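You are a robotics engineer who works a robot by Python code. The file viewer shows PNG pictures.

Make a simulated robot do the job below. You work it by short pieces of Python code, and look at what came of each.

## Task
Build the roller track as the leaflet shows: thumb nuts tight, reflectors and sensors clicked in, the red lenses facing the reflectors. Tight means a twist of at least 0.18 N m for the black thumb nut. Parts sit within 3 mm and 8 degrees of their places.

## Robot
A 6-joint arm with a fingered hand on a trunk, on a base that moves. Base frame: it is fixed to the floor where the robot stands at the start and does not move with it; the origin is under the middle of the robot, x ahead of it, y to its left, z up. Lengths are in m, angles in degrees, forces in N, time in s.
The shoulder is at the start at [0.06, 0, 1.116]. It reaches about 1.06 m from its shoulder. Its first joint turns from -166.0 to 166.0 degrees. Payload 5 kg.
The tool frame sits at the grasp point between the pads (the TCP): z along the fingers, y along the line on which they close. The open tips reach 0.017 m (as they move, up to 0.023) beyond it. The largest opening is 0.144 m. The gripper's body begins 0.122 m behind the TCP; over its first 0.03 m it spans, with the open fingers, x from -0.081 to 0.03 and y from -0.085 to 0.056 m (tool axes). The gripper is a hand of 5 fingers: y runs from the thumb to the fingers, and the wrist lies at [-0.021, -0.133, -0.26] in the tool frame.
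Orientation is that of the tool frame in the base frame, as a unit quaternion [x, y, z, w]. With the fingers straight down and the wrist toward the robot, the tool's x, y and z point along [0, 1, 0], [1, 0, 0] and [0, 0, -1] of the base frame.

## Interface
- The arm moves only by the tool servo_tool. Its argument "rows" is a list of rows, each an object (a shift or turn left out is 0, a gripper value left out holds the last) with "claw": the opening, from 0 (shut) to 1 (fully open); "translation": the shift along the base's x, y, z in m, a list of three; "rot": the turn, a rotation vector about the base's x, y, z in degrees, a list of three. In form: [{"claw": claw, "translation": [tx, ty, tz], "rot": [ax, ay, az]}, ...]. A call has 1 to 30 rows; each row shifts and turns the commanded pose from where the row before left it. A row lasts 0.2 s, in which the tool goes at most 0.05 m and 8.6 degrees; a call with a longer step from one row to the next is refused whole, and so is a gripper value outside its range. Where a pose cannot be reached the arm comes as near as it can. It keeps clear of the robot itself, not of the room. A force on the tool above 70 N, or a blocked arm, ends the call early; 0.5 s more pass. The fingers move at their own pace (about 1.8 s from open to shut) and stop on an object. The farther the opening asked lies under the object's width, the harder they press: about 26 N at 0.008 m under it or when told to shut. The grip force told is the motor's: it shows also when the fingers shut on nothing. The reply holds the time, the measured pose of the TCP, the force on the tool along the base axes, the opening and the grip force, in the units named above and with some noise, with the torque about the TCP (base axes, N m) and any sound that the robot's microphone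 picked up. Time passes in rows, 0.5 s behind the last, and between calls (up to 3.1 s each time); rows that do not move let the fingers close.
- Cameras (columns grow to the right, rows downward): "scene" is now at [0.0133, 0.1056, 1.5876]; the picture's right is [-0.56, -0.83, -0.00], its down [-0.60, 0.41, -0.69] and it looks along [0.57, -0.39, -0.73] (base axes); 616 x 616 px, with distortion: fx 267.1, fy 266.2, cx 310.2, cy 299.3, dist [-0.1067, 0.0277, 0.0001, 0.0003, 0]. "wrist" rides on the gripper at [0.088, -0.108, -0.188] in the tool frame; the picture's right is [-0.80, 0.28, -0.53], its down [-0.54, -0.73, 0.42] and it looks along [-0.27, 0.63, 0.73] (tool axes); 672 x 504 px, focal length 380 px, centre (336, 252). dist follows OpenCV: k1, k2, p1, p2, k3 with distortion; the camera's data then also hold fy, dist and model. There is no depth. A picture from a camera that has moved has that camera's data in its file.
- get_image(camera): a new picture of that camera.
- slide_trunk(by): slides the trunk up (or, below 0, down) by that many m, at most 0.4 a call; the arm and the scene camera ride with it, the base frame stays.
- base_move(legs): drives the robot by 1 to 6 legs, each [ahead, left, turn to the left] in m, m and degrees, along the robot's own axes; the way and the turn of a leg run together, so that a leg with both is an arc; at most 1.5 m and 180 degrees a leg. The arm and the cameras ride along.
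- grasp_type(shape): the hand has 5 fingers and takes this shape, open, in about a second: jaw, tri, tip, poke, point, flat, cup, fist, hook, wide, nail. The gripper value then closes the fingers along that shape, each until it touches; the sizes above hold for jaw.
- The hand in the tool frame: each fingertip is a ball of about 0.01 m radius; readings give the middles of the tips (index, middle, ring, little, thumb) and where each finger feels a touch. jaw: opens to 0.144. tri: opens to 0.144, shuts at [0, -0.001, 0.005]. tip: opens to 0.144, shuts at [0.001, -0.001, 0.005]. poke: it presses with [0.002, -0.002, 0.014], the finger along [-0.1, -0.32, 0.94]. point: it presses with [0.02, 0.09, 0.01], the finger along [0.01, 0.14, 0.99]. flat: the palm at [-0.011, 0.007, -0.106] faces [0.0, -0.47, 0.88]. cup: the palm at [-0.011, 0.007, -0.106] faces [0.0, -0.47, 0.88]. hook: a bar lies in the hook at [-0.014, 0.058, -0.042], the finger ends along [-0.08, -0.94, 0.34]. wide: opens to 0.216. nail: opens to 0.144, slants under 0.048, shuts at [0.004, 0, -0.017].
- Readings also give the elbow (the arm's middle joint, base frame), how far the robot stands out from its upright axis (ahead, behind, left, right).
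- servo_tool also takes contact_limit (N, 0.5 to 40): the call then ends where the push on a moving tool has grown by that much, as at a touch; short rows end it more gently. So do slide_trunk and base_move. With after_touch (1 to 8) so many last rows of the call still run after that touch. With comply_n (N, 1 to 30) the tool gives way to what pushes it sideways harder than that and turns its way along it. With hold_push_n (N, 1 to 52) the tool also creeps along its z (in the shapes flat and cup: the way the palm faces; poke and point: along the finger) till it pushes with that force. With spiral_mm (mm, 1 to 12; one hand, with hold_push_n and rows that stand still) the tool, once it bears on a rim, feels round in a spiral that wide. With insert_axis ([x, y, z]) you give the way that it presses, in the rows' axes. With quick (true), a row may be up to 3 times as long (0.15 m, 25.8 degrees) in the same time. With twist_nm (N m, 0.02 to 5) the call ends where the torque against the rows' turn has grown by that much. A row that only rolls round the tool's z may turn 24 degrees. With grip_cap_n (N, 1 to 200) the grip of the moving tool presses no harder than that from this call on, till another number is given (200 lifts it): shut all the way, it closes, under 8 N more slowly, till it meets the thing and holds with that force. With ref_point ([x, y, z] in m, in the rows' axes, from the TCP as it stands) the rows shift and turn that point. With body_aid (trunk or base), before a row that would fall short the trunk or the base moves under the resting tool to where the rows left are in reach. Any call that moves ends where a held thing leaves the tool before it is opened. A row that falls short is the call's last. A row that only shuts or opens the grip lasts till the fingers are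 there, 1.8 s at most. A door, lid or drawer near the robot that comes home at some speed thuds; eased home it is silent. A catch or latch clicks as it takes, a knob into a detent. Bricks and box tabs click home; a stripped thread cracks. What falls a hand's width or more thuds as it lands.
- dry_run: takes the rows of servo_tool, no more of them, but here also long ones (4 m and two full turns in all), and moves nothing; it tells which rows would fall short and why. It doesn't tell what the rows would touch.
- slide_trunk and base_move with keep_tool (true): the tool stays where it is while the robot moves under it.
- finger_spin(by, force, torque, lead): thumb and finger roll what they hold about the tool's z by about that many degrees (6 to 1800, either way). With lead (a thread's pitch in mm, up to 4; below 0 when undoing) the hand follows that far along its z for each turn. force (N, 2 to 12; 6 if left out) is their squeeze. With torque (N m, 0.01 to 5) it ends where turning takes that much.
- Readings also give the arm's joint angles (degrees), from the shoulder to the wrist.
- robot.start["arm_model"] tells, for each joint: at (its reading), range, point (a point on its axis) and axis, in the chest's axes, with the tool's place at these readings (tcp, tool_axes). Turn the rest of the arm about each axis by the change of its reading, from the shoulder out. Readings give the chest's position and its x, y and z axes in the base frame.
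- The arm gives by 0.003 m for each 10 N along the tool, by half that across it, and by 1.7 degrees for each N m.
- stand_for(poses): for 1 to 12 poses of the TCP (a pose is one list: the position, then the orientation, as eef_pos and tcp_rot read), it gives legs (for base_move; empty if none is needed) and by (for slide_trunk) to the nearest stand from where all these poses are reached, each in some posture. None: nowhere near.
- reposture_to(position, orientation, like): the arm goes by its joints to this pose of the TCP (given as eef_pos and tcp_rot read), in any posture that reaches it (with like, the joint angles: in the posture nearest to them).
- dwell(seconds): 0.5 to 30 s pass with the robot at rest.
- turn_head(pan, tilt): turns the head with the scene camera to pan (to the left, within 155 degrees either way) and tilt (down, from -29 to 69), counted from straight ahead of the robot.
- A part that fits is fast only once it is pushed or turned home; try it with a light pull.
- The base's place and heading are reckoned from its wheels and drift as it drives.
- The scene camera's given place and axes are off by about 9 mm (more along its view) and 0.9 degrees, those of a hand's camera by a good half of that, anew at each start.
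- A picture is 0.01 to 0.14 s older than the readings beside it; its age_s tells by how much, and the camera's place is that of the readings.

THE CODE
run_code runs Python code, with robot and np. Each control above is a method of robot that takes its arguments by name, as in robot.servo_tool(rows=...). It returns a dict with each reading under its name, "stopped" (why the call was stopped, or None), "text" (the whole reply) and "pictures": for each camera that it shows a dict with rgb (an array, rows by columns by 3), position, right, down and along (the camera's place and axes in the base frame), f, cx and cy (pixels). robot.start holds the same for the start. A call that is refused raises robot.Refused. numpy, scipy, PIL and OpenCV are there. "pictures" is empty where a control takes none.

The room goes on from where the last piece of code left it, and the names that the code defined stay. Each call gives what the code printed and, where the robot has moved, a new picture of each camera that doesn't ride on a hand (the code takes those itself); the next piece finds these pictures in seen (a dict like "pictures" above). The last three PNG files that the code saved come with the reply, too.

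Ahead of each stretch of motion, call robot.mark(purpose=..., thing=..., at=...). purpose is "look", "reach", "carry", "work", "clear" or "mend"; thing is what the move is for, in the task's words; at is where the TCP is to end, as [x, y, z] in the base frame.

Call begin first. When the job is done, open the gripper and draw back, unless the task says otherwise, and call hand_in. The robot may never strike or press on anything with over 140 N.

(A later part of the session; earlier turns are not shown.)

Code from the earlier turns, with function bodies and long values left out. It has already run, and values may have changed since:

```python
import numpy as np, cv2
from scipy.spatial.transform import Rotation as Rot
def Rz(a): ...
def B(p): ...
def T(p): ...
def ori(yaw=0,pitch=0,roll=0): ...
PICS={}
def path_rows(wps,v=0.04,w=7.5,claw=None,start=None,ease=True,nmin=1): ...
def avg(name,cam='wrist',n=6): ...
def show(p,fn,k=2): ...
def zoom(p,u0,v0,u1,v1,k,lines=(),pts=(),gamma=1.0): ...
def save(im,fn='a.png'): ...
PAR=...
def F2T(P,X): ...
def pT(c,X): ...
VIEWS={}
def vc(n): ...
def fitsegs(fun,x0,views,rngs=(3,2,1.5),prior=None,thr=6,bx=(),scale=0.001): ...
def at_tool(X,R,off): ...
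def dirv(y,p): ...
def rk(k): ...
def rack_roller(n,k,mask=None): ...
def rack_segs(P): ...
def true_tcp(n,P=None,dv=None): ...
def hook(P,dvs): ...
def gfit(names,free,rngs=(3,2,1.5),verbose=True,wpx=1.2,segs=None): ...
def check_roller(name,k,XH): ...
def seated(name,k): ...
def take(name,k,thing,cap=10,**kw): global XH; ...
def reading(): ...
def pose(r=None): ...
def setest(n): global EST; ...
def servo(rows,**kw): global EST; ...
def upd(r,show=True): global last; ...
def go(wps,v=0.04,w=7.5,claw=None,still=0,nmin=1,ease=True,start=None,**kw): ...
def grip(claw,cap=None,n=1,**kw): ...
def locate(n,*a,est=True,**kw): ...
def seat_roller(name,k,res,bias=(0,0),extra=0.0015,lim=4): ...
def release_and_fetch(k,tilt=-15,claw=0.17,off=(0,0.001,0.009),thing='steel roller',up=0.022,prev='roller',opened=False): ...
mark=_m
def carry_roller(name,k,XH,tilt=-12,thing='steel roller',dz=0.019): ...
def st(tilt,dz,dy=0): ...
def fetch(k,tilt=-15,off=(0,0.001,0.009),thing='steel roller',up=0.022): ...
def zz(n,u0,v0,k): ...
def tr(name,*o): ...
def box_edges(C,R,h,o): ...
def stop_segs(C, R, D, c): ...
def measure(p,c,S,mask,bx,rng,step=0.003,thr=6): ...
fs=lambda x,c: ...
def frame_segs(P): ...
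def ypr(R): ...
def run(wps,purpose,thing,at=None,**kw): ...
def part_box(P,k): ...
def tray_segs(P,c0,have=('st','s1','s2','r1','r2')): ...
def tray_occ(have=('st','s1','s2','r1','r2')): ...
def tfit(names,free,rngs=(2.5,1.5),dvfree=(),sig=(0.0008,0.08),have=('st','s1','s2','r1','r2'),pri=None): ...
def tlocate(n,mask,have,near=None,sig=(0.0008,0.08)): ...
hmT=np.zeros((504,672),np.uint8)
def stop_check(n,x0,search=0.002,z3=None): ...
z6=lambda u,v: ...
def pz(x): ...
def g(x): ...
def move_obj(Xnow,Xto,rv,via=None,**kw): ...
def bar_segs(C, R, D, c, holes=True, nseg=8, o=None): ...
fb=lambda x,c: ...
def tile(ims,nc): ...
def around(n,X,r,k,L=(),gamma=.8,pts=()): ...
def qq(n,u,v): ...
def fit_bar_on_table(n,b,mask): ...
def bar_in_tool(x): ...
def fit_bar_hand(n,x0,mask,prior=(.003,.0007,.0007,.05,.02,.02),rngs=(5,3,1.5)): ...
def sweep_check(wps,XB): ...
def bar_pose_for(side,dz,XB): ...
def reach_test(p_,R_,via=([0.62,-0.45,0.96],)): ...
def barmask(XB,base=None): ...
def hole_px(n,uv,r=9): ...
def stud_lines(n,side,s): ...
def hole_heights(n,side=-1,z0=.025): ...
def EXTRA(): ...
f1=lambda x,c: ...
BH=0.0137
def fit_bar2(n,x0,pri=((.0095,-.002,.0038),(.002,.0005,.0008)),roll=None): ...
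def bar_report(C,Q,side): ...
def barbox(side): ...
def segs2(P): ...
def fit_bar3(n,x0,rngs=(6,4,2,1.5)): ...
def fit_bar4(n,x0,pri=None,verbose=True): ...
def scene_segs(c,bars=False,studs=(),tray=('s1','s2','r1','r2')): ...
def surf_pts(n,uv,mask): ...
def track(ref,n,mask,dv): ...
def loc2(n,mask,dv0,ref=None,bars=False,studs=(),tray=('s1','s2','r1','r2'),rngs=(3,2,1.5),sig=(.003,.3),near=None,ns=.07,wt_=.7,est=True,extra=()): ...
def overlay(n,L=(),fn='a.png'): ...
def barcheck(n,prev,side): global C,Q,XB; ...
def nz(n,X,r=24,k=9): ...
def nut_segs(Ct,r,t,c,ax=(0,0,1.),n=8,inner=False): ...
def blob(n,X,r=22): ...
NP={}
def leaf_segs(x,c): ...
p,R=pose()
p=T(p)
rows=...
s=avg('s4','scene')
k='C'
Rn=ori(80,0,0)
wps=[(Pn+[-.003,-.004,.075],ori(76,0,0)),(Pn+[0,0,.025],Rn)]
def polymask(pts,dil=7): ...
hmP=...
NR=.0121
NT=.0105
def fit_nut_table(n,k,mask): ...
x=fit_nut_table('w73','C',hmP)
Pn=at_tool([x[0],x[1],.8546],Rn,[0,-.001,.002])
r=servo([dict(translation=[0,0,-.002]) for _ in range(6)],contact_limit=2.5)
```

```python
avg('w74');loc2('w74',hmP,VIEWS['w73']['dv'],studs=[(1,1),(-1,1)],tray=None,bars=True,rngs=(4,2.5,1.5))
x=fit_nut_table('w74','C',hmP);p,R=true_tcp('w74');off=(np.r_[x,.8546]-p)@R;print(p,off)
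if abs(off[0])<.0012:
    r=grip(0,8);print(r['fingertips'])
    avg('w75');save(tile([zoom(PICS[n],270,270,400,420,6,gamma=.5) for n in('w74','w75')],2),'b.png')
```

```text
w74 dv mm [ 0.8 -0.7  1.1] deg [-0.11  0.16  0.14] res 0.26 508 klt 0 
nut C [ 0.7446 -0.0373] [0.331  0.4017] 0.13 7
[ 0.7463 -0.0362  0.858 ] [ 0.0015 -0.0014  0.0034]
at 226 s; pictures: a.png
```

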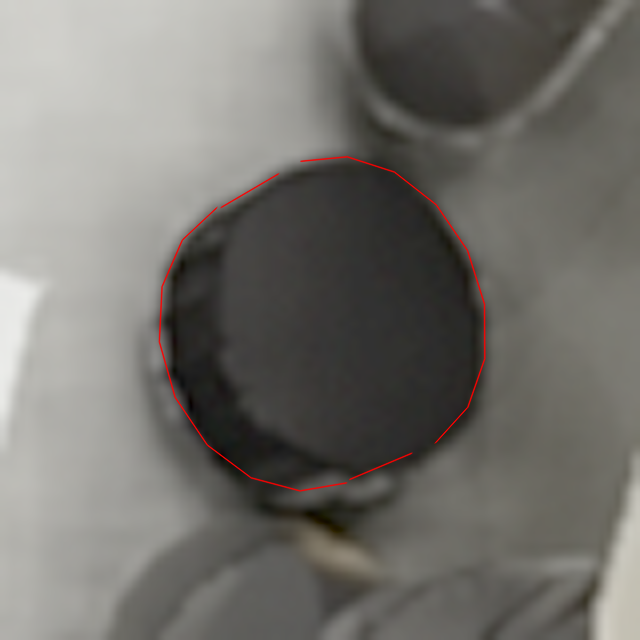

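```python
p,R=pose()
r=servo([dict(translation=list(R@[.0011,0,-.0001]),claw=.22),dict(claw=0.0)],grip_cap_n=8);print(r['fingertips'])
avg('w75');save(tile([zoom(PICS[n],270,270,400,420,6,gamma=.5) for n in('w74','w75')],2),'b.png')
```

```text
t=228.1 T=[ 0.7435 -0.0365  0.8578] ypr=[80.27 -0.16 -0.37] F=[ 0.  -0.1  0.6] tq=[ 0.02 -0.01  0.01] w=0.0255 gf=8.3 stop=None
    touch: [[0.001, 0.0127, 0.0054], -, -, -, [0.0004, -0.0132, 0.0037]]
[[0.0002, 0.0202, 0.0048], [-0.012, -0.0046, -0.0769], [-0.0347, -0.0096, -0.0885], [-0.0513, -0.009, -0.096], [0.0007, -0.022, 0.0042]]
at 228 s; pictures: scene, b.png
```

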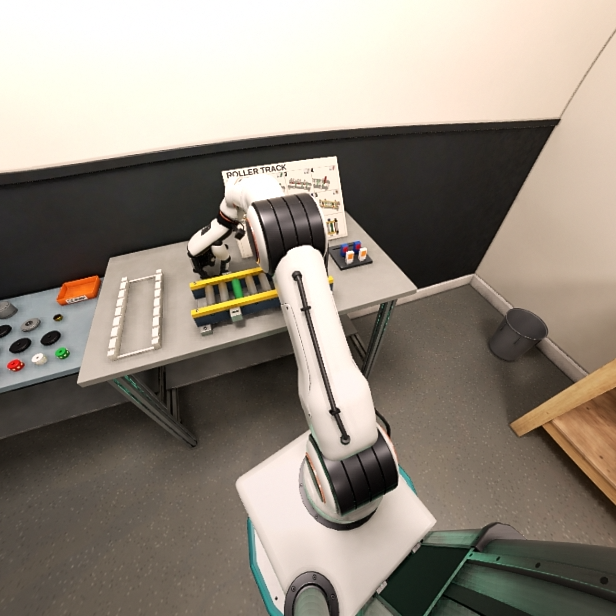

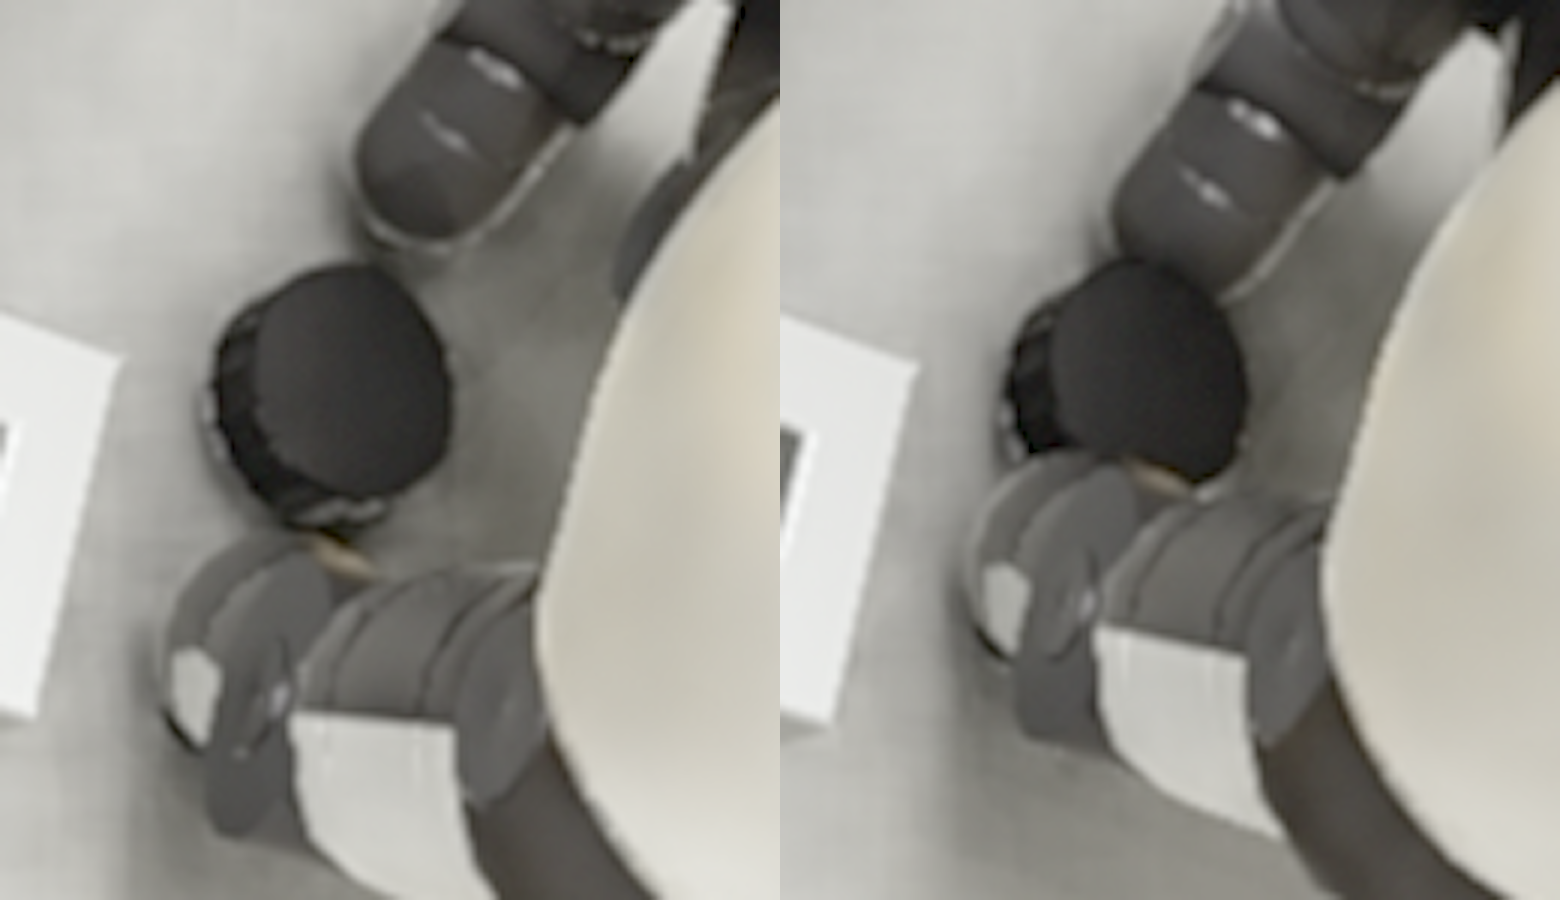

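```python
hmN=polymask([(1344,455),(1200,400),(980,295),(910,298),(865,340),(760,420),(690,515),(645,600),(690,640),(745,640),(720,700),(640,688),(596,715),(600,790),(700,830),(780,870),(830,860),(1055,745),(1130,880),(1220,1008),(1344,1008)])
hmF=polymask([(1344,455),(1200,400),(980,295),(910,298),(865,340),(760,420),(690,515),(645,600),(650,622),(690,642),(745,640),(720,704),(650,692),(620,690),(596,715),(600,790),(700,830),(780,870),(830,860),(1055,745),(1130,880),(1220,1008),(1344,1008)],3)
hmNN=hmN|polymask([(600,620),(700,620),(700,720),(600,720)])
loc2('w75',hmNN,VIEWS['w74']['dv'],studs=[(1,1),(-1,1)],tray=None,bars=True,rngs=(4,2.5,1.5))
p,R=true_tcp('w75');XN=np.r_[(np.array([.7446,-.0373,.8546])-p)@R];print(p,XN, R.T@[0,0,1])
def stud(side,s,z=.0197): return F2T(PAR,(side*.056,s*.184,z))
NH=.0136
Rs=ori(25,0,0);Ps=at_tool(stud(1,1)+[0,0,NH+.006],Rs,XN);print(Ps)
wps=[(p+[0,0,.02],pose()[1]),(p+[-.004,.004,.075],ori(72,0,0)),(Ps+[.015,-.01,.018],ori(35,0,0)),(Ps,Rs)]
r=run(wps,'carry','black thumb nut',Ps-[0,0,.008],v=.022,w=6.5,still=1);print(r['fingertips'])
avg('w76');show(PICS['w76'],'a.png');save(tile([zoom(PICS[n],270,270,400,420,6,gamma=.5) for n in('w75','w76')],2),'b.png')
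```

```text
w75 dv mm [1.7 0.8 0.6] deg [-0.11  0.11 -0.06] res 0.24 523 klt 0 
[ 0.7449 -0.0362  0.858 ] [ 0.0002 -0.0012  0.0034] [-0.0047  0.0006 -1.    ]
[0.6654 0.017  0.9426]
t=231.1 T=[0.6644 0.0192 0.9434] ypr=[25.17 -0.19  0.12] F=[ 0.  -0.5 -0.3] tq=[-0.    0.02 -0.01] w=0.025 gf=7.8 stop=None
    touch: [[0.0, 0.0129, 0.0045], -, -, -, [0.0002, -0.0123, 0.004]]
[[0.0002, 0.0202, 0.0048], [-0.0113, -0.0039, -0.0829], [-0.0348, -0.0068, -0.0932], [-0.0518, -0.0068, -0.1006], [0.0007, -0.022, 0.0042]]
at 231 s; pictures: scene, a.png, b.png
```

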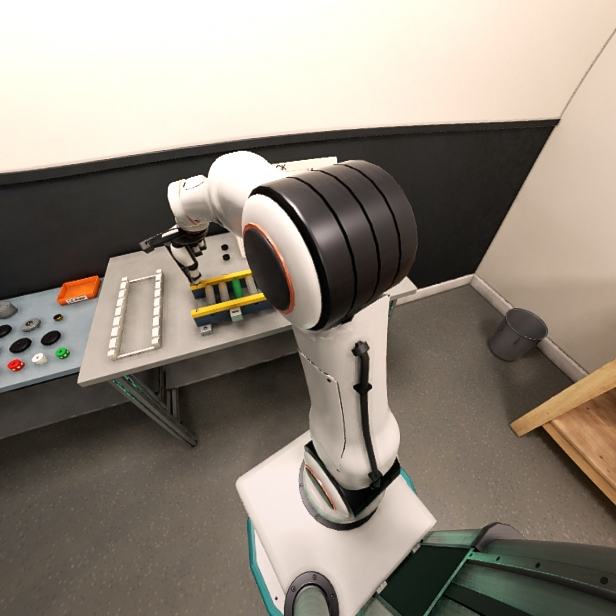

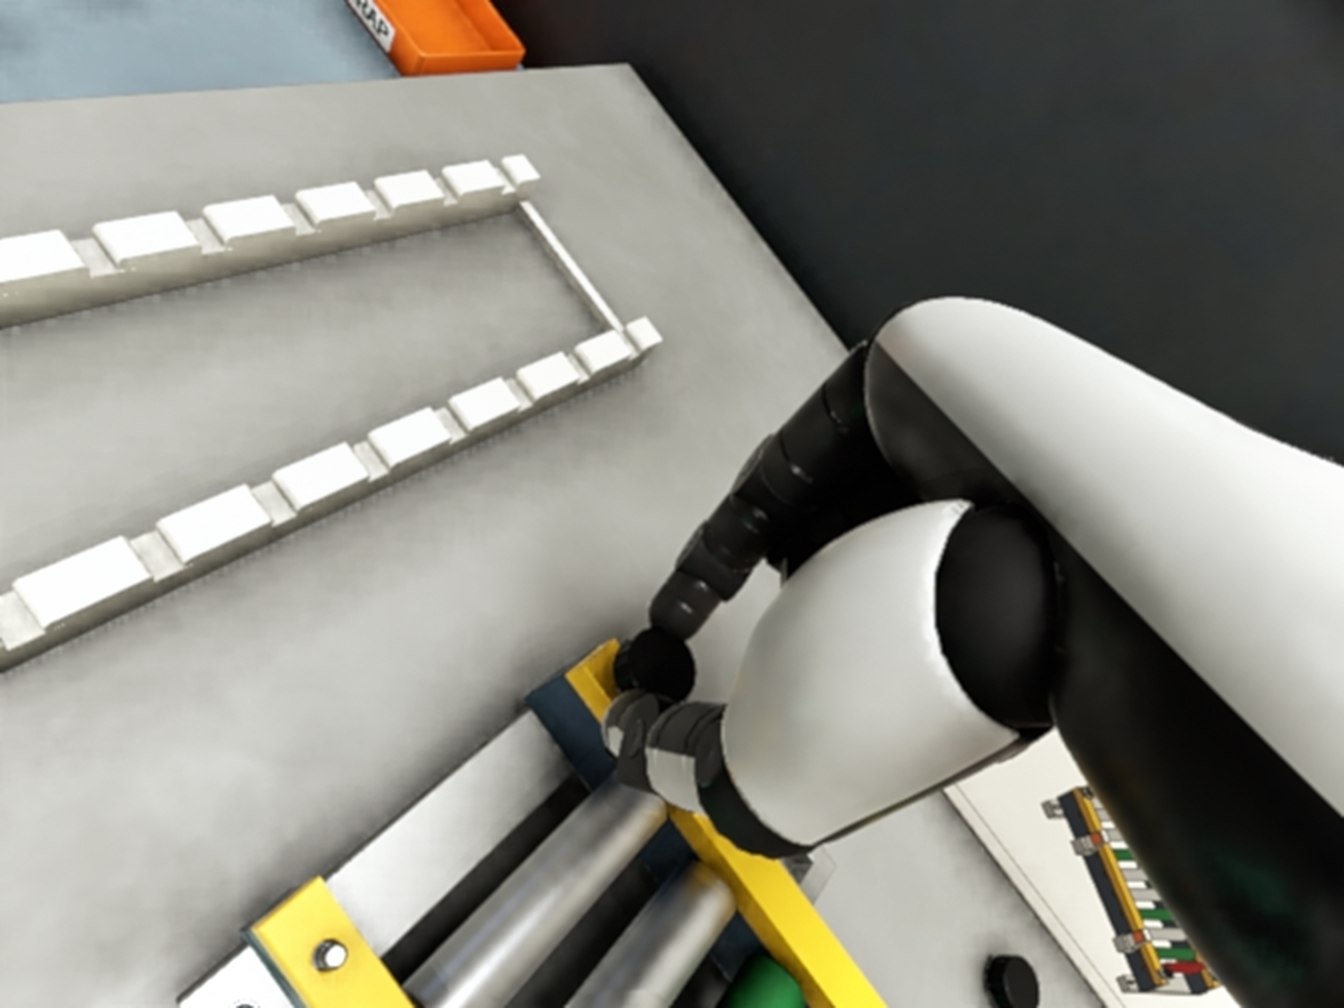

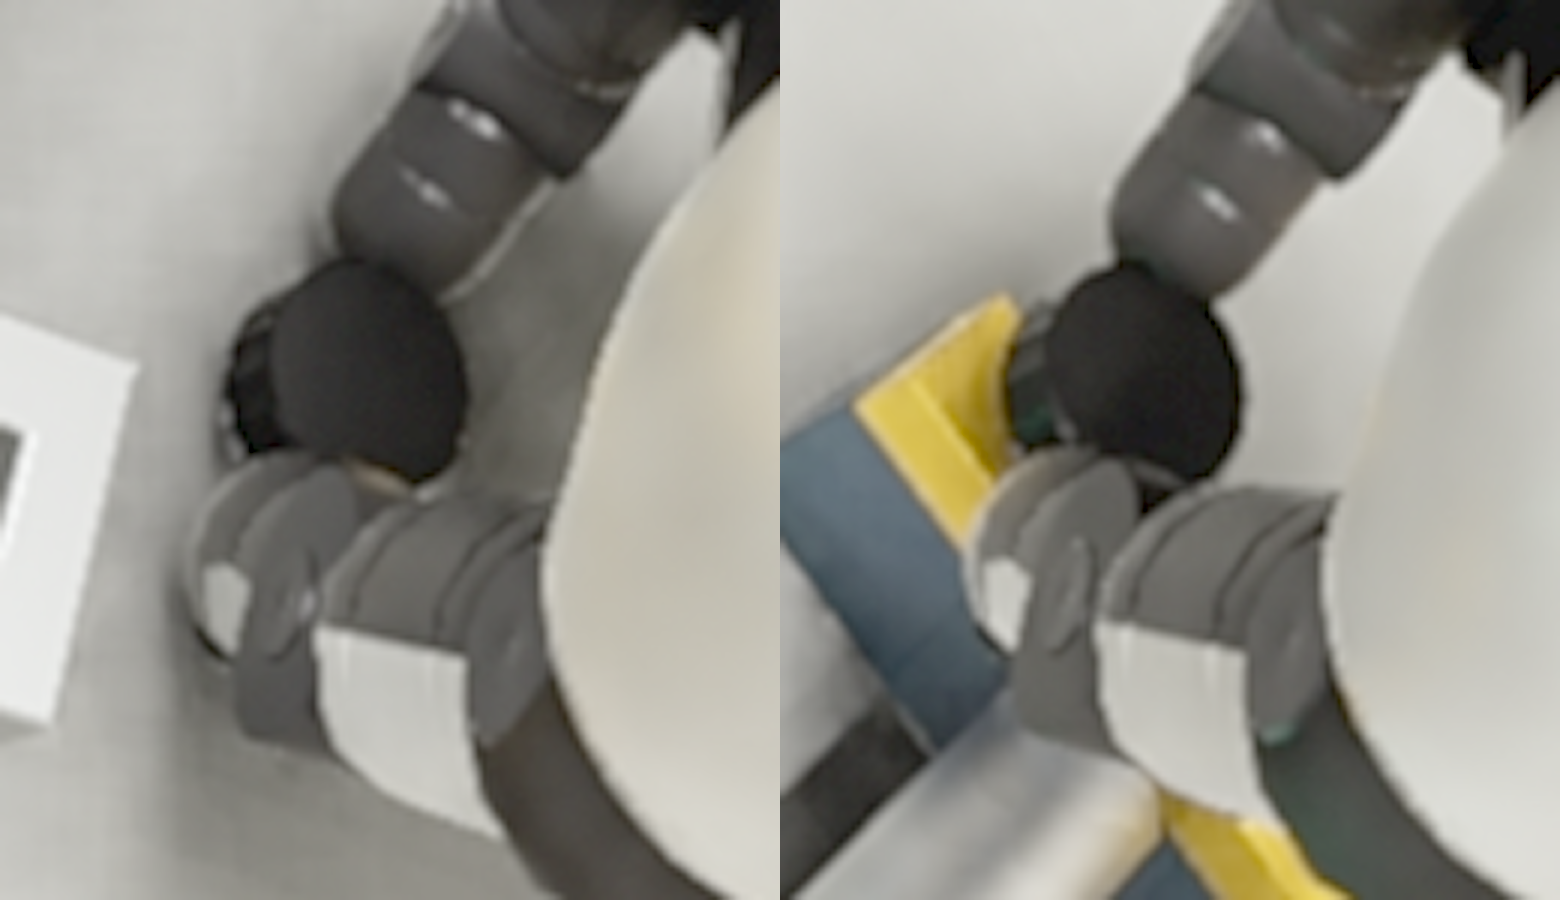

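```python
def fit_nut_hand(n,X0,pri=(.001,.0005,.0006,.06,.03),show_=True):
    p,R=true_tcp(n)
    def pose_(x): return p+R@x[:3],R@Rot.from_rotvec([x[4],x[3],0]).as_matrix()@[0,0,-1.]
    def f(x,c): Ct,ax=pose_(x);return nut_segs(Ct,NR,NT,c,ax,n=14,inner=True)
    x,e,m,Ms=fitsegs(f,np.r_[X0[:3],0,0],[(n,hmF)],rngs=(2.5,1.5,1.2),thr=4,prior=list(pri));Ct,ax=pose_(x)
    print('nut in tool',x[:3],np.degrees(x[3:]).round(1),round(e,2),m,'axis',ax.round(3))
    im=zoom(PICS[n],290,295,365,370,10,[pT(vc(n),s) for s in f(x,vc(n))],[Ms[0]['m']],gamma=.45)
    return x,Ct,ax,im
loc2('w76',hmNN,[.001,0,.001,0,.1,.1],studs=[(-1,1)],tray=None,bars=True,rngs=(4,2.5,1.5),near=stud(1,1))
a=fit_nut_hand('w75',XN);b=fit_nut_hand('w76',XN);save(tile([a[3],b[3]],2),'b.png')
Ct,ax=b[1],b[2];print('bore mouth - stud top',((Ct-ax*NH-stud(1,1))*1000).round(1));overlay('w76',stud_lines('w76',1,1)+stud_lines('w76',-1,1))
```

```text
w76 dv mm [ 1.3 -1.4  0.5] deg [-0.04  0.14  0.04] res 0.18 502 klt 0 
nut in tool [ 0.     -0.0009  0.003 ] [-0.5 -0.7] 0.41 21 axis [-0.015 -0.01   1.   ]
nut in tool [ 0.0006 -0.001   0.0032] [-1.9 -0.4] 0.32 25 axis [-0.02   0.024  1.   ]
bore mouth - stud top [0.  0.9 7.1]
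at 231 s; pictures: b.png, a.png
```

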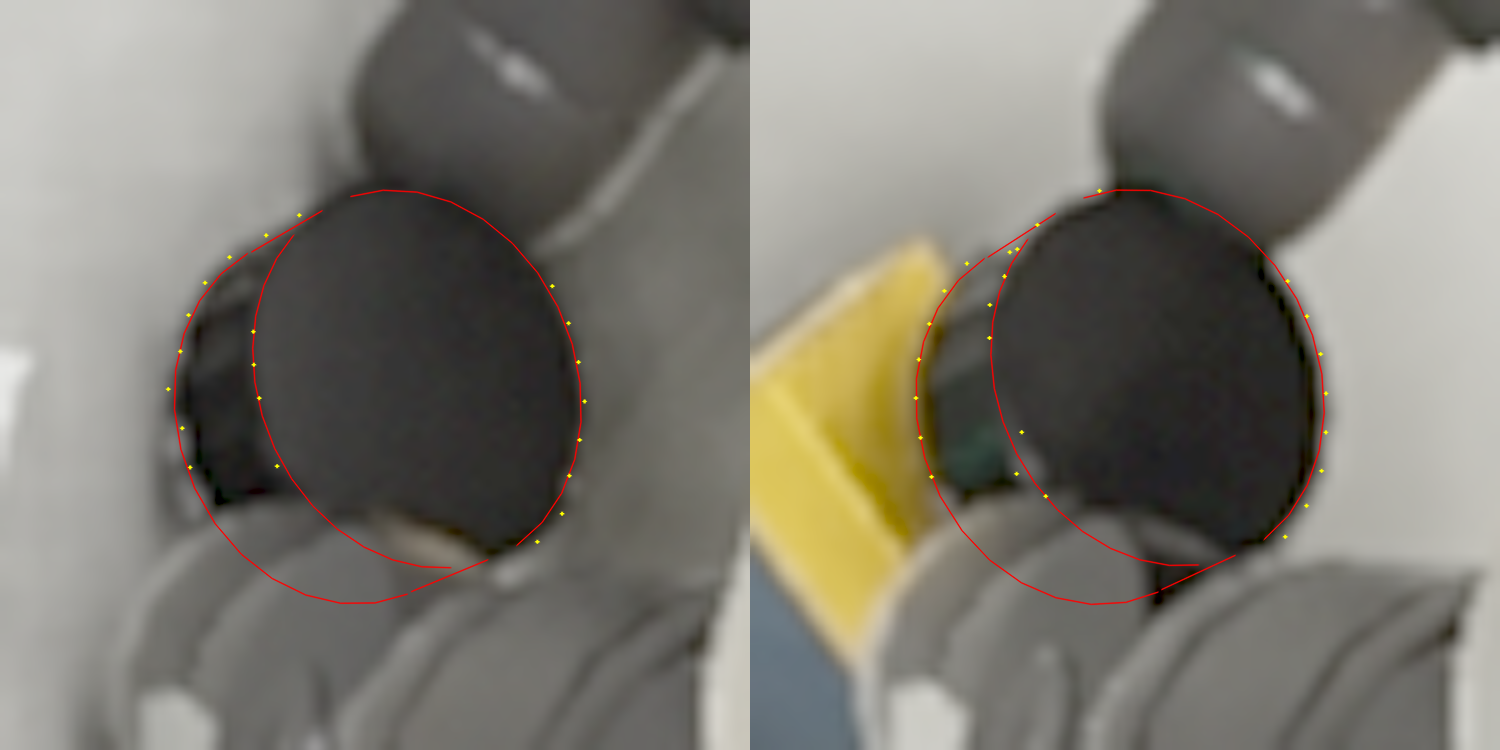

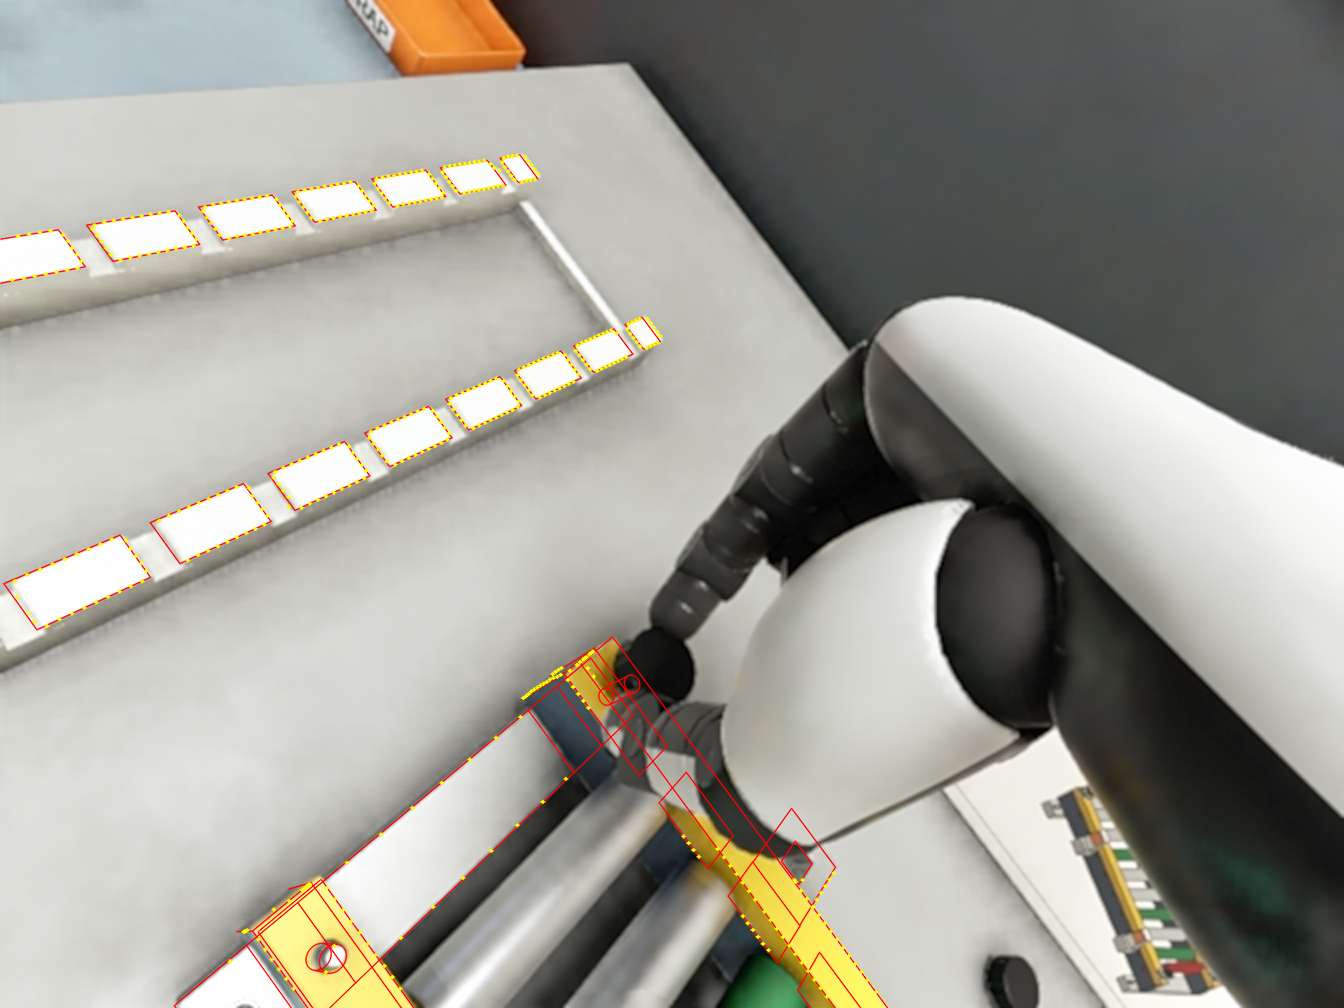

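```python
e=Ct-ax*NH-stud(1,1)
rows=[dict(translation=list(B([-e[0],-e[1],-.003]))),dict(translation=[0,0,-.002])]+[dict(translation=[0,0,-.0012]) for _ in range(8)]
r=servo(rows,contact_limit=3)
def nutcheck(n,prev,side,s,fit=True,**kw):
    global Ct,ax,XN
    avg(n);loc2(n,hmNN,VIEWS[prev]['dv'] if isinstance(prev,str) else prev,bars=True,rngs=(3,2,1.5),near=stud(side,s),**kw)
    x,Ct,ax,im=fit_nut_hand(n,XN);save(im,'a.png');e=Ct-ax*NH-stud(side,s);print('TCP',true_tcp(n)[0],'bore mouth - stud top',(e*1000).round(1));return e
e=nutcheck('w77','w76',1,1,studs=[(-1,1)],tray=None)
```

```text
t=232.5 T=[0.6634 0.0157 0.9391] ypr=[24.69 -0.21  0.08] F=[ 1.9  0.5 -1. ] tq=[ 0.03 -0.04  0.  ] w=0.0249 gf=8.0 stop=stopped in row 4: the force on the tool changed by as much as was asked; the commanded pose now lies on the row's line, as far along as the tool got
    touch: [[0.0011, 0.0127, 0.0048], -, -, -, [-0.0001, -0.012, 0.0043]]
w77 dv mm [ 2.7  1.  -1.1] deg [-0.03  0.23  0.09] res 0.22 498 klt 0 
nut in tool [ 0.0007 -0.0008  0.0031] [-1.7 -0.4] 0.43 22 axis [-0.017  0.022  1.   ]
TCP [0.6654 0.0168 0.9375] bore mouth - stud top [0.3 0.1 1.2]
at 232 s; pictures: scene, a.png
```

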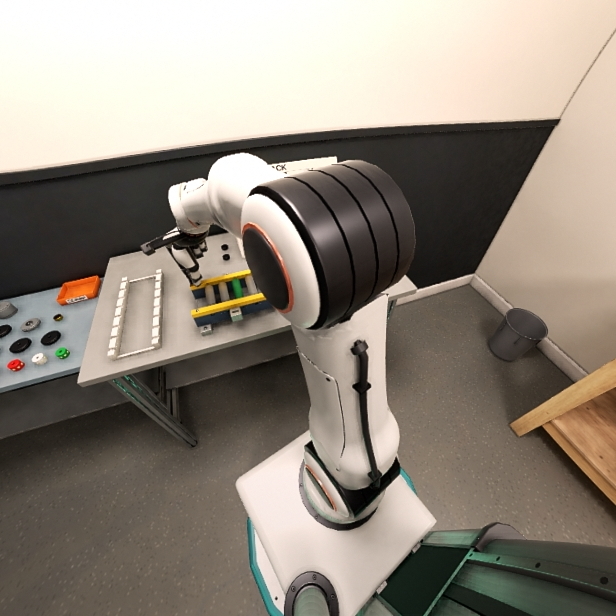

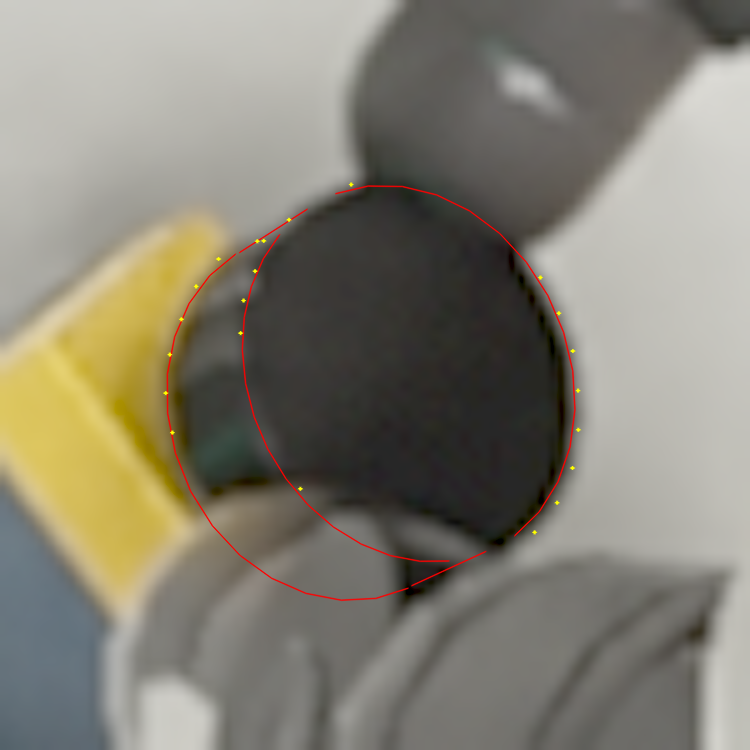

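```python
mark('work','black thumb nut',T(pose()[0])-[0,0,.006])
r=servo([dict(translation=[0,0,0]) for _ in range(5)],hold_push_n=3)
e=nutcheck('w78','w77',1,1,studs=[(-1,1)],tray=None)
```

```text
t=233.6 T=[0.6648 0.0152 0.9365] ypr=[24.69 -0.1   0.07] F=[-0.3 -0.3  4.1] tq=[ 0.03 -0.03 -0.01] w=0.025 gf=8.0 stop=None
    mean force: [-0.31, 0.74, 1.99] | touch: [[0.0008, 0.0113, 0.0051], -, -, -, [-0.0001, -0.0131, 0.0043]]
w78 dv mm [1.6 1.5 0.7] deg [0.01 0.15 0.08] res 0.18 497 klt 0 
nut in tool [ 0.0006 -0.001   0.0032] [-1.9 -0.6] 0.59 22 axis [-0.022  0.024  0.999]
TCP [0.6659 0.0169 0.9368] bore mouth - stud top [ 0.8 -0.   0.4]
at 234 s; pictures: scene, a.png
```

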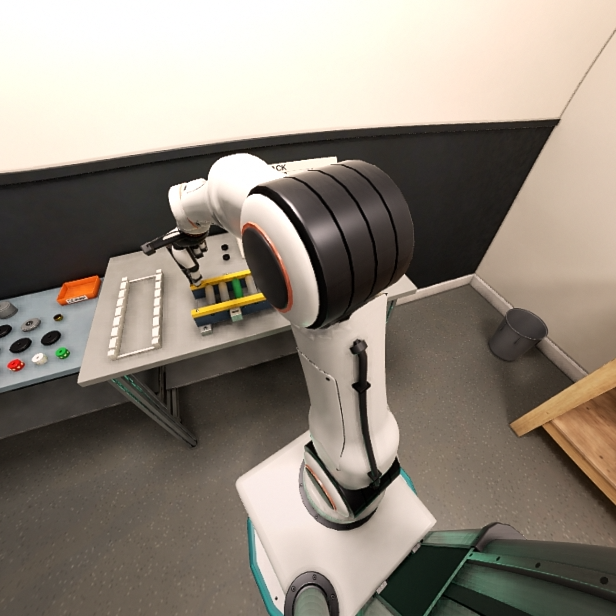

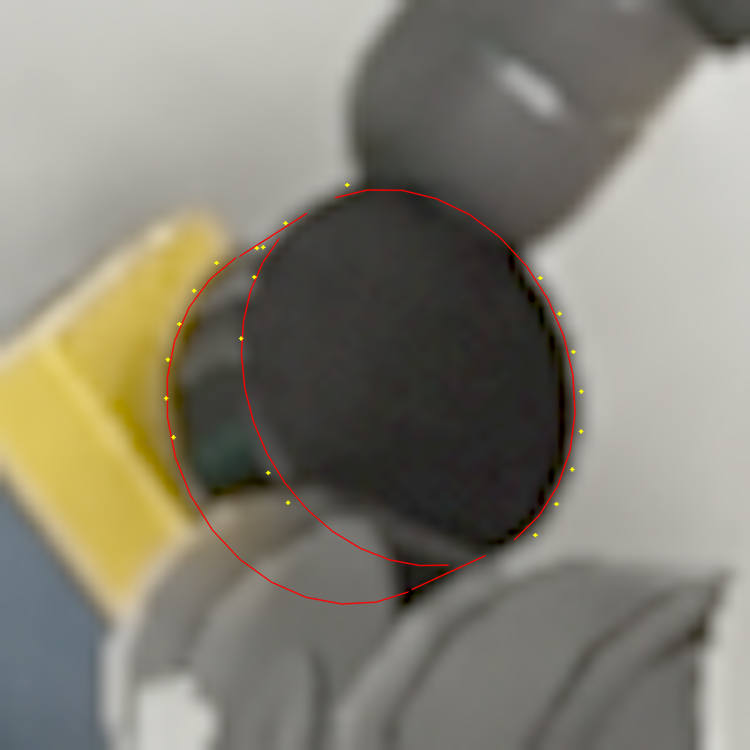

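```python
r=upd(robot.finger_spin(by=120,force=6,torque=0.1,lead=1.0));EST=None;print(r['text'])
e=nutcheck('w79','w78',1,1,studs=[(-1,1)],tray=None)
```

```text
t=242.5 T=[0.6643 0.0165 0.9359] ypr=[24.77 -0.13  0.16] F=[-0.6 -0.2  0.2] tq=[-0.03  0.   -0.01] w=0.031 gf=0.1 stop=None
    fingers rolled: 121.0 | strokes: 4
t: 242.5
eef_pos: [0.649, -0.1454, 0.9351]
tcp_rot: [0.64, 0.769, 0.0, 0.0]
contact_force: [-0.6, -0.1, 0.2]
torque: [-0.03, 0.01, -0.01]
grip_width: 0.031
grasp_force: 0.1
shape: tip
fingertips: [[0.006, 0.0238, 0.0053], [-0.0123, -0.0046, -0.0721], [-0.0341, -0.0097, -0.0839], [-0.0513, -0.0099, -0.0933], [-0.0052, -0.0239, 0.0039]]
joint angles: [-1.6, 8.1, 0.0, 105.0, 1.6, 35.5, -25.5]
elbow: [0.1259, -0.2013, 1.3212]
trunk travel left (down, up): [-0.385, 0.205]
robot x, y, heading: [-0.0165, -0.2062, -0.2]
stands out: [0.734, 0.319, 0.319, 0.319]
chest position: [-0.0196, -0.2043, 0.9747]
chest axes: [[1.0, -0.0023, -0.001], [0.0023, 1.0, -0.0005], [0.001, 0.0005, 1.0]]
head pan, tilt: [-34.3, 46.6]
fingers rolled: 121.0
strokes: 4
w79 dv mm [2.  0.1 0. ] deg [-0.07  0.19 -0.01] res 0.22 491 klt 0 
nut in tool [ 0.0003 -0.0012  0.0033] [-2.  -0.4] 0.72 17 axis [-0.018  0.027  0.999]
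TCP [0.6656 0.0163 0.9355] bore mouth - stud top [ 0.4 -1.1 -1. ]
at 242 s; pictures: scene, a.png
```

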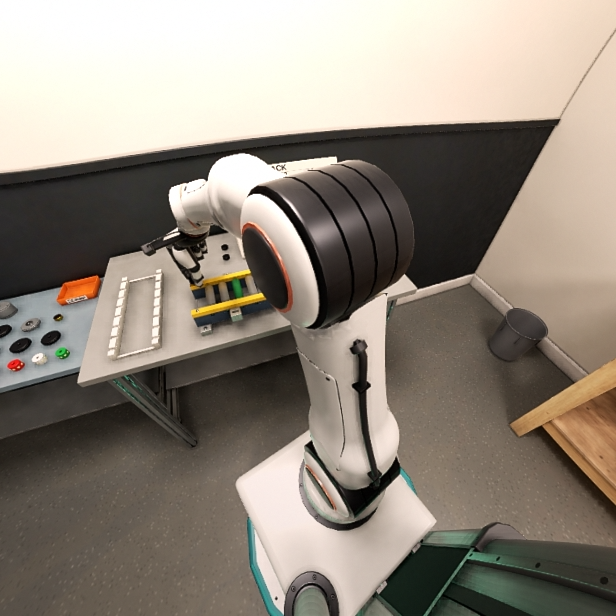

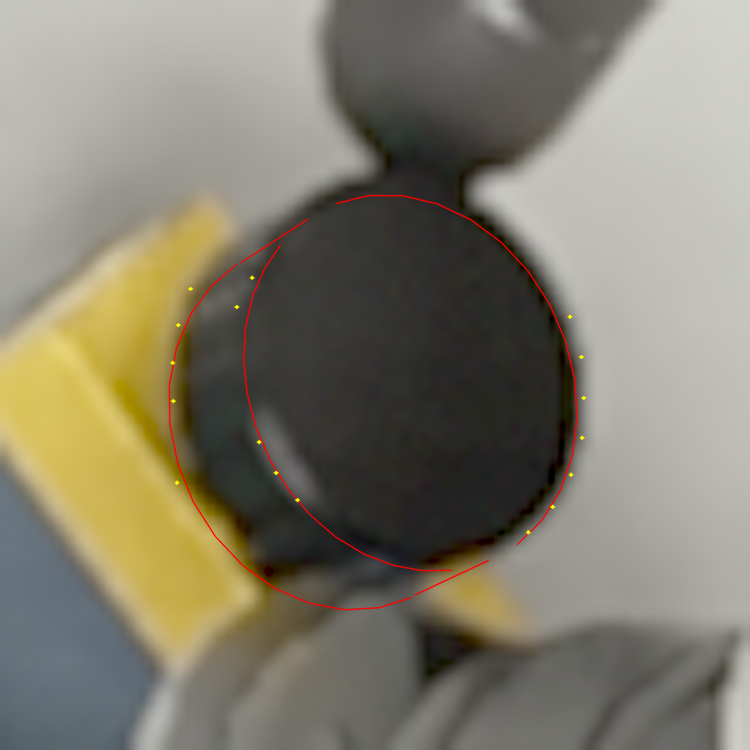

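```python
hmQ=polymask([(1344,455),(1200,400),(980,295),(910,298),(865,340),(760,420),(690,515),(640,600),(650,634),(690,636),(745,640),(720,712),(680,712),(660,700),(625,702),(596,725),(600,800),(700,840),(780,880),(830,870),(1055,745),(1130,880),(1220,1008),(1344,1008)],3)
def nut_h(n,side,s,z0,mask,fix=.0003,img=True):
    f=lambda x,c:nut_segs(stud(side,s,x[2])+[x[0],x[1],0],x[3],NT,c,n=14)
    best=None
    for dz in(-.003,-.0015,0,.0015):
        x,e,m,Ms=fitsegs(f,[0,0,z0+dz,.0124],[(n,mask)],rngs=(3,2,1.2),thr=15,prior=[fix,fix,.01,.0002])
        sc=Ms[0]['g'].sum()/(1+e)
        if best is None or sc>best[0]: best=(sc,x,e,m,Ms)
    _,x,e,m,Ms=best;print(n,'nut top above bar mm',round((x[2]-BH)*1000,2),'xy',(x[:2]*1000).round(1),'r',round(x[3]*1000,2),round(e,2),m,'in tool',((stud(side,s,x[2])-true_tcp(n)[0])@true_tcp(n)[1]*1000).round(1))
    return x,around(n,stud(side,s,x[2]-.004),34,10,[pT(vc(n),q) for q in f(x,vc(n))],gamma=.5,pts=[Ms[0]['m']])
ims=[nut_h(n,1,1,.033,mk)[1] for n,mk in(('w77',hmF),('w78',hmF),('w79',hmQ))];save(tile(ims,3),'a.png')
```

```text
w77 nut top above bar mm 20.99 xy [0.  0.1] r 12.42 0.12 16 in tool [ 0.3 -1.1  2.8]
w78 nut top above bar mm 20.91 xy [0.  0.1] r 12.42 0.1 16 in tool [ 0.5 -1.6  2.3]
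w79 nut top above bar mm 20.44 xy [0. 0.] r 12.43 0.12 19 in tool [ 0.9 -1.   1.5]
at 242 s; pictures: none, as the robot has not moved
```

```python
r=upd(robot.finger_spin(by=720,force=6,torque=0.1,lead=1.0));EST=None
avg('w80');loc2('w80',hmNN,VIEWS['w79']['dv'],bars=True,near=stud(1,1),studs=[(-1,1)],tray=None);print(true_tcp('w80')[0])
x,im=nut_h('w80',1,1,.032,hmQ);save(im,'a.png')
```

```text
t=276.9 T=[0.6643 0.0166 0.9336] ypr=[24.76 -0.14  0.12] F=[-0.9 -0.2 -0.5] tq=[-0.   -0.03  0.03] w=0.0285 gf=0.1 stop=None
    mean force: [0.05, -0.56, 0.17] | fingers rolled: 720.0 | strokes: 16
w80 dv mm [2.  0.1 0.3] deg [-0.08  0.21 -0.02] res 0.21 489 klt 0 
[0.6655 0.0164 0.9335]
w80 nut top above bar mm 17.5 xy [0.  0.1] r 12.41 0.17 20 in tool [ 0.8 -1.   2.3]
at 277 s; pictures: scene, a.png
```

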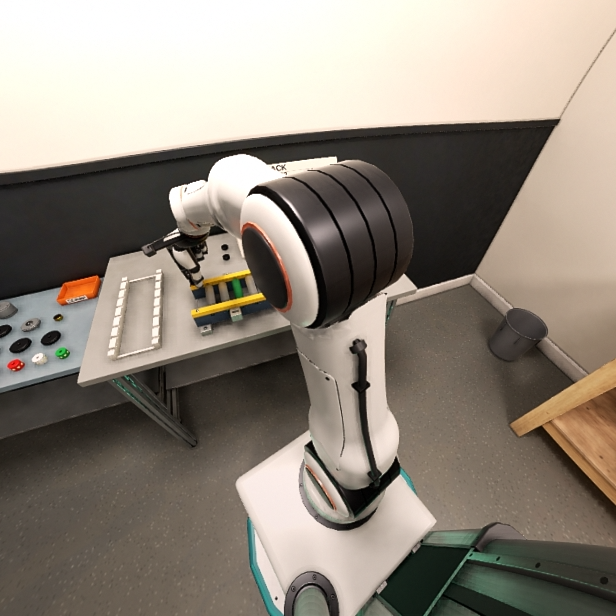

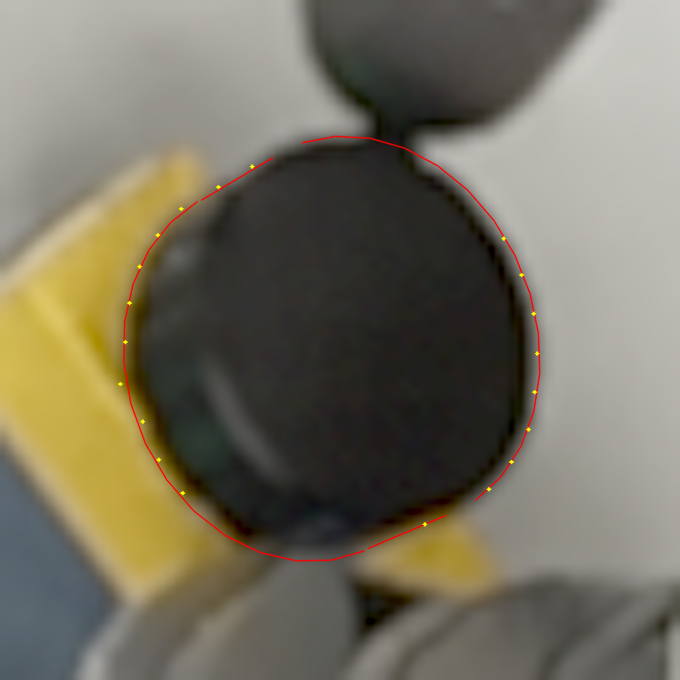

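```python
r=upd(robot.finger_spin(by=1080,force=8,torque=0.26,lead=1.5));EST=None;print(r['text'])
avg('w81');loc2('w81',hmNN,VIEWS['w80']['dv'],bars=True,near=stud(1,1),studs=[(-1,1)],tray=None);print(true_tcp('w81')[0])
x,im=nut_h('w81',1,1,.0285,hmQ);save(im,'a.png')
```

```text
t=337.3 T=[0.664  0.0171 0.9347] ypr=[44.59  0.15  0.19] F=[-1.1  0.1  0.4] tq=[ 0.03 -0.02  0.  ] w=0.0373 gf=0.2 stop=None
    mean force: [0.09, -0.48, -0.16] | fingers rolled: 618.0 | strokes: 14
t: 337.3
eef_pos: [0.6485, -0.1457, 0.934]
tcp_rot: [0.496, 0.868, -0.001, -0.002]
contact_force: [-1.0, 0.4, 0.4]
mean force: [0.09, -0.48, -0.16]
torque: [0.02, -0.03, 0.0]
grip_width: 0.0373
grasp_force: 0.2
shape: tip
fingertips: [[0.0008, 0.027, 0.0053], [-0.012, -0.0064, -0.0679], [-0.0351, -0.0106, -0.0787], [-0.0523, -0.0114, -0.0876], [0.0003, -0.0281, 0.0038]]
joint angles: [3.0, 11.8, 0.0, 100.2, 18.8, 46.9, -64.6]
elbow: [0.1501, -0.2085, 1.3128]
trunk travel left (down, up): [-0.385, 0.205]
robot x, y, heading: [-0.0164, -0.2062, -0.2]
stands out: [0.744, 0.319, 0.319, 0.319]
chest position: [-0.0195, -0.2044, 0.9747]
chest axes: [[1.0, -0.0023, -0.0011], [0.0023, 1.0, -0.0004], [0.0011, 0.0004, 1.0]]
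head pan, tilt: [-34.3, 46.6]
fingers rolled: 618.0
strokes: 14
w81 dv mm [1.6 0.3 1. ] deg [-0.06  0.19  0.05] res 0.18 581 klt 0 
[0.665  0.0173 0.9352]
w81 nut top above bar mm 16.04 xy [-0.   0.2] r 12.39 0.2 20 in tool [-0.  -0.9  5.6]
at 337 s; pictures: scene, a.png
```

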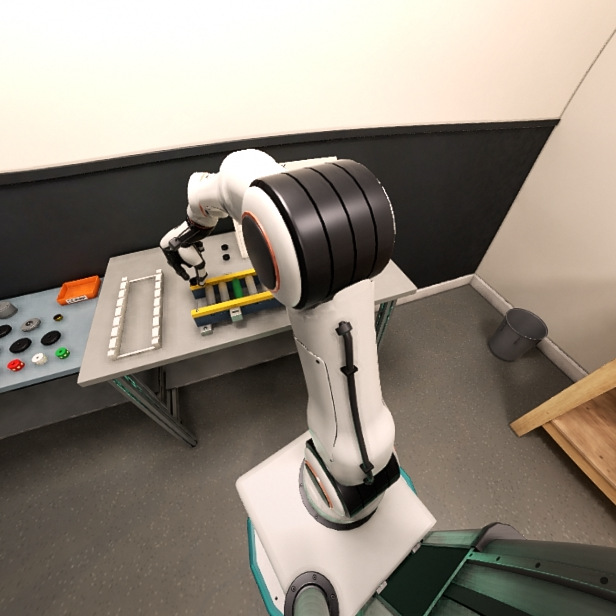

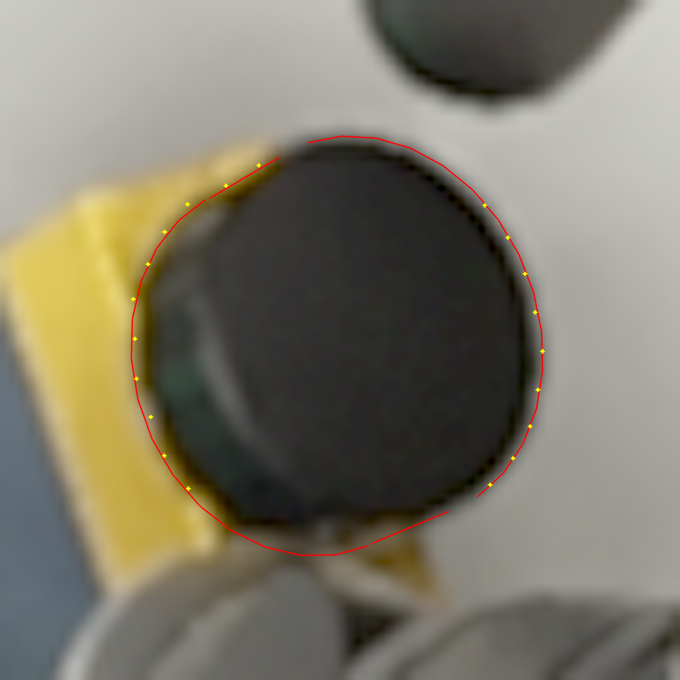

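```python
def turn_rows(axis_pt,deg,step=6,lead=0,start=None):
    """clockwise (seen from above) turn about the vertical through axis_pt (table)"""
    p,R=start or pose();n=int(np.ceil(abs(deg)/step));a=B(axis_pt);rows=[]
    for i in range(n):
        Qz=Rz(-deg/n);q=a+Qz@(p-a);q[2]=p[2]-lead*deg/n/360
        rows.append(dict(translation=[float(v) for v in q-p],rot=[0,0,float(-deg/n)]));p=q
    return rows
Xn=stud(1,1,x[2]);p,R=pose()
Pg=at_tool(Xn,R,[.0003,-.0009,.0018]);print(Pg-T(p))
mark('work','black thumb nut',Pg)
r=servo([dict(translation=list(B(Pg)-p)),dict(claw=0.0),dict(translation=[0,0,0])],grip_cap_n=20)
r=servo(turn_rows(Xn,66,5.5,.0015),twist_nm=0.22);print(r['text'])
avg('w82');loc2('w82',hmNN,VIEWS['w81']['dv'],bars=True,near=stud(1,1),studs=[(-1,1)],tray=None);print(true_tcp('w82')[0])
x,im=nut_h('w82',1,1,.0295,hmF);save(im,'a.png')
```

```text
[ 0.0002 -0.0002 -0.0038]
t=339.0 T=[0.6649 0.0164 0.9303] ypr=[44.6   0.13  0.31] F=[-0.4 -0.7 -0.1] tq=[ 0.02 -0.04  0.04] w=0.0224 gf=20.0 stop=None
    mean force: [0.26, -0.29, 0.26] | touch: [[0.0005, 0.013, 0.0048], -, -, -, [-0.0005, -0.0127, 0.0037]]
t=342.5 T=[0.6658 0.014  0.932 ] ypr=[ 1.44 -0.12  0.37] F=[-2.2 -1.4  1.3] tq=[-0.04  0.01  0.21] w=0.0217 gf=20.1 stop=stopped in row 9: the torque grew by the amount asked; the commanded pose is now the measured one
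    touch: [[0.0014, 0.0131, 0.0052], -, -, -, [0.0009, -0.0131, 0.0041]]
t: 342.5
eef_pos: [0.649, -0.1474, 0.93]
tcp_rot: [0.781, 0.624, 0.001, -0.001]
contact_force: [-2.5, -0.8, 1.3]
torque: [-0.04, 0.02, 0.21]
grip_width: 0.0217
grasp_force: 20.1
shape: tip
fingertips: [[0.0016, 0.0198, 0.0052], [-0.0127, -0.0026, -0.084], [-0.0352, -0.0055, -0.0932], [-0.0522, -0.0084, -0.0991], [-0.0013, -0.021, 0.0045]]
touch: [[0.0014, 0.0131, 0.0052], -, -, -, [0.0009, -0.0131, 0.0041]]
joint angles: [-7.9, 7.7, 0.0, 106.0, -32.2, 38.3, 26.0]
elbow: [0.1248, -0.1922, 1.3226]
joints allow a turn about the tool's z of: [120.0, -10.0]
trunk travel left (down, up): [-0.385, 0.205]
robot x, y, heading: [-0.0164, -0.2061, -0.2]
stands out: [0.731, 0.319, 0.319, 0.319]
chest position: [-0.0197, -0.2043, 0.9747]
chest axes: [[1.0, -0.0022, -0.0009], [0.0022, 1.0, -0.0005], [0.0009, 0.0005, 1.0]]
head pan, tilt: [-34.3, 46.6]
stopped in row 9: the torque grew by the amount asked; the commanded pose is now the measured one
w82 dv mm [ 0.9  1.2 -0.1] deg [-0.05  0.26  0.03] res 0.2 458 klt 0 
[0.6658 0.0151 0.9315]
w82 nut top above bar mm 15.14 xy [0.1 0.2] r 12.45 0.3 17 in tool [ 1.6 -1.5  2.7]
at 343 s; pictures: scene, a.png
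```

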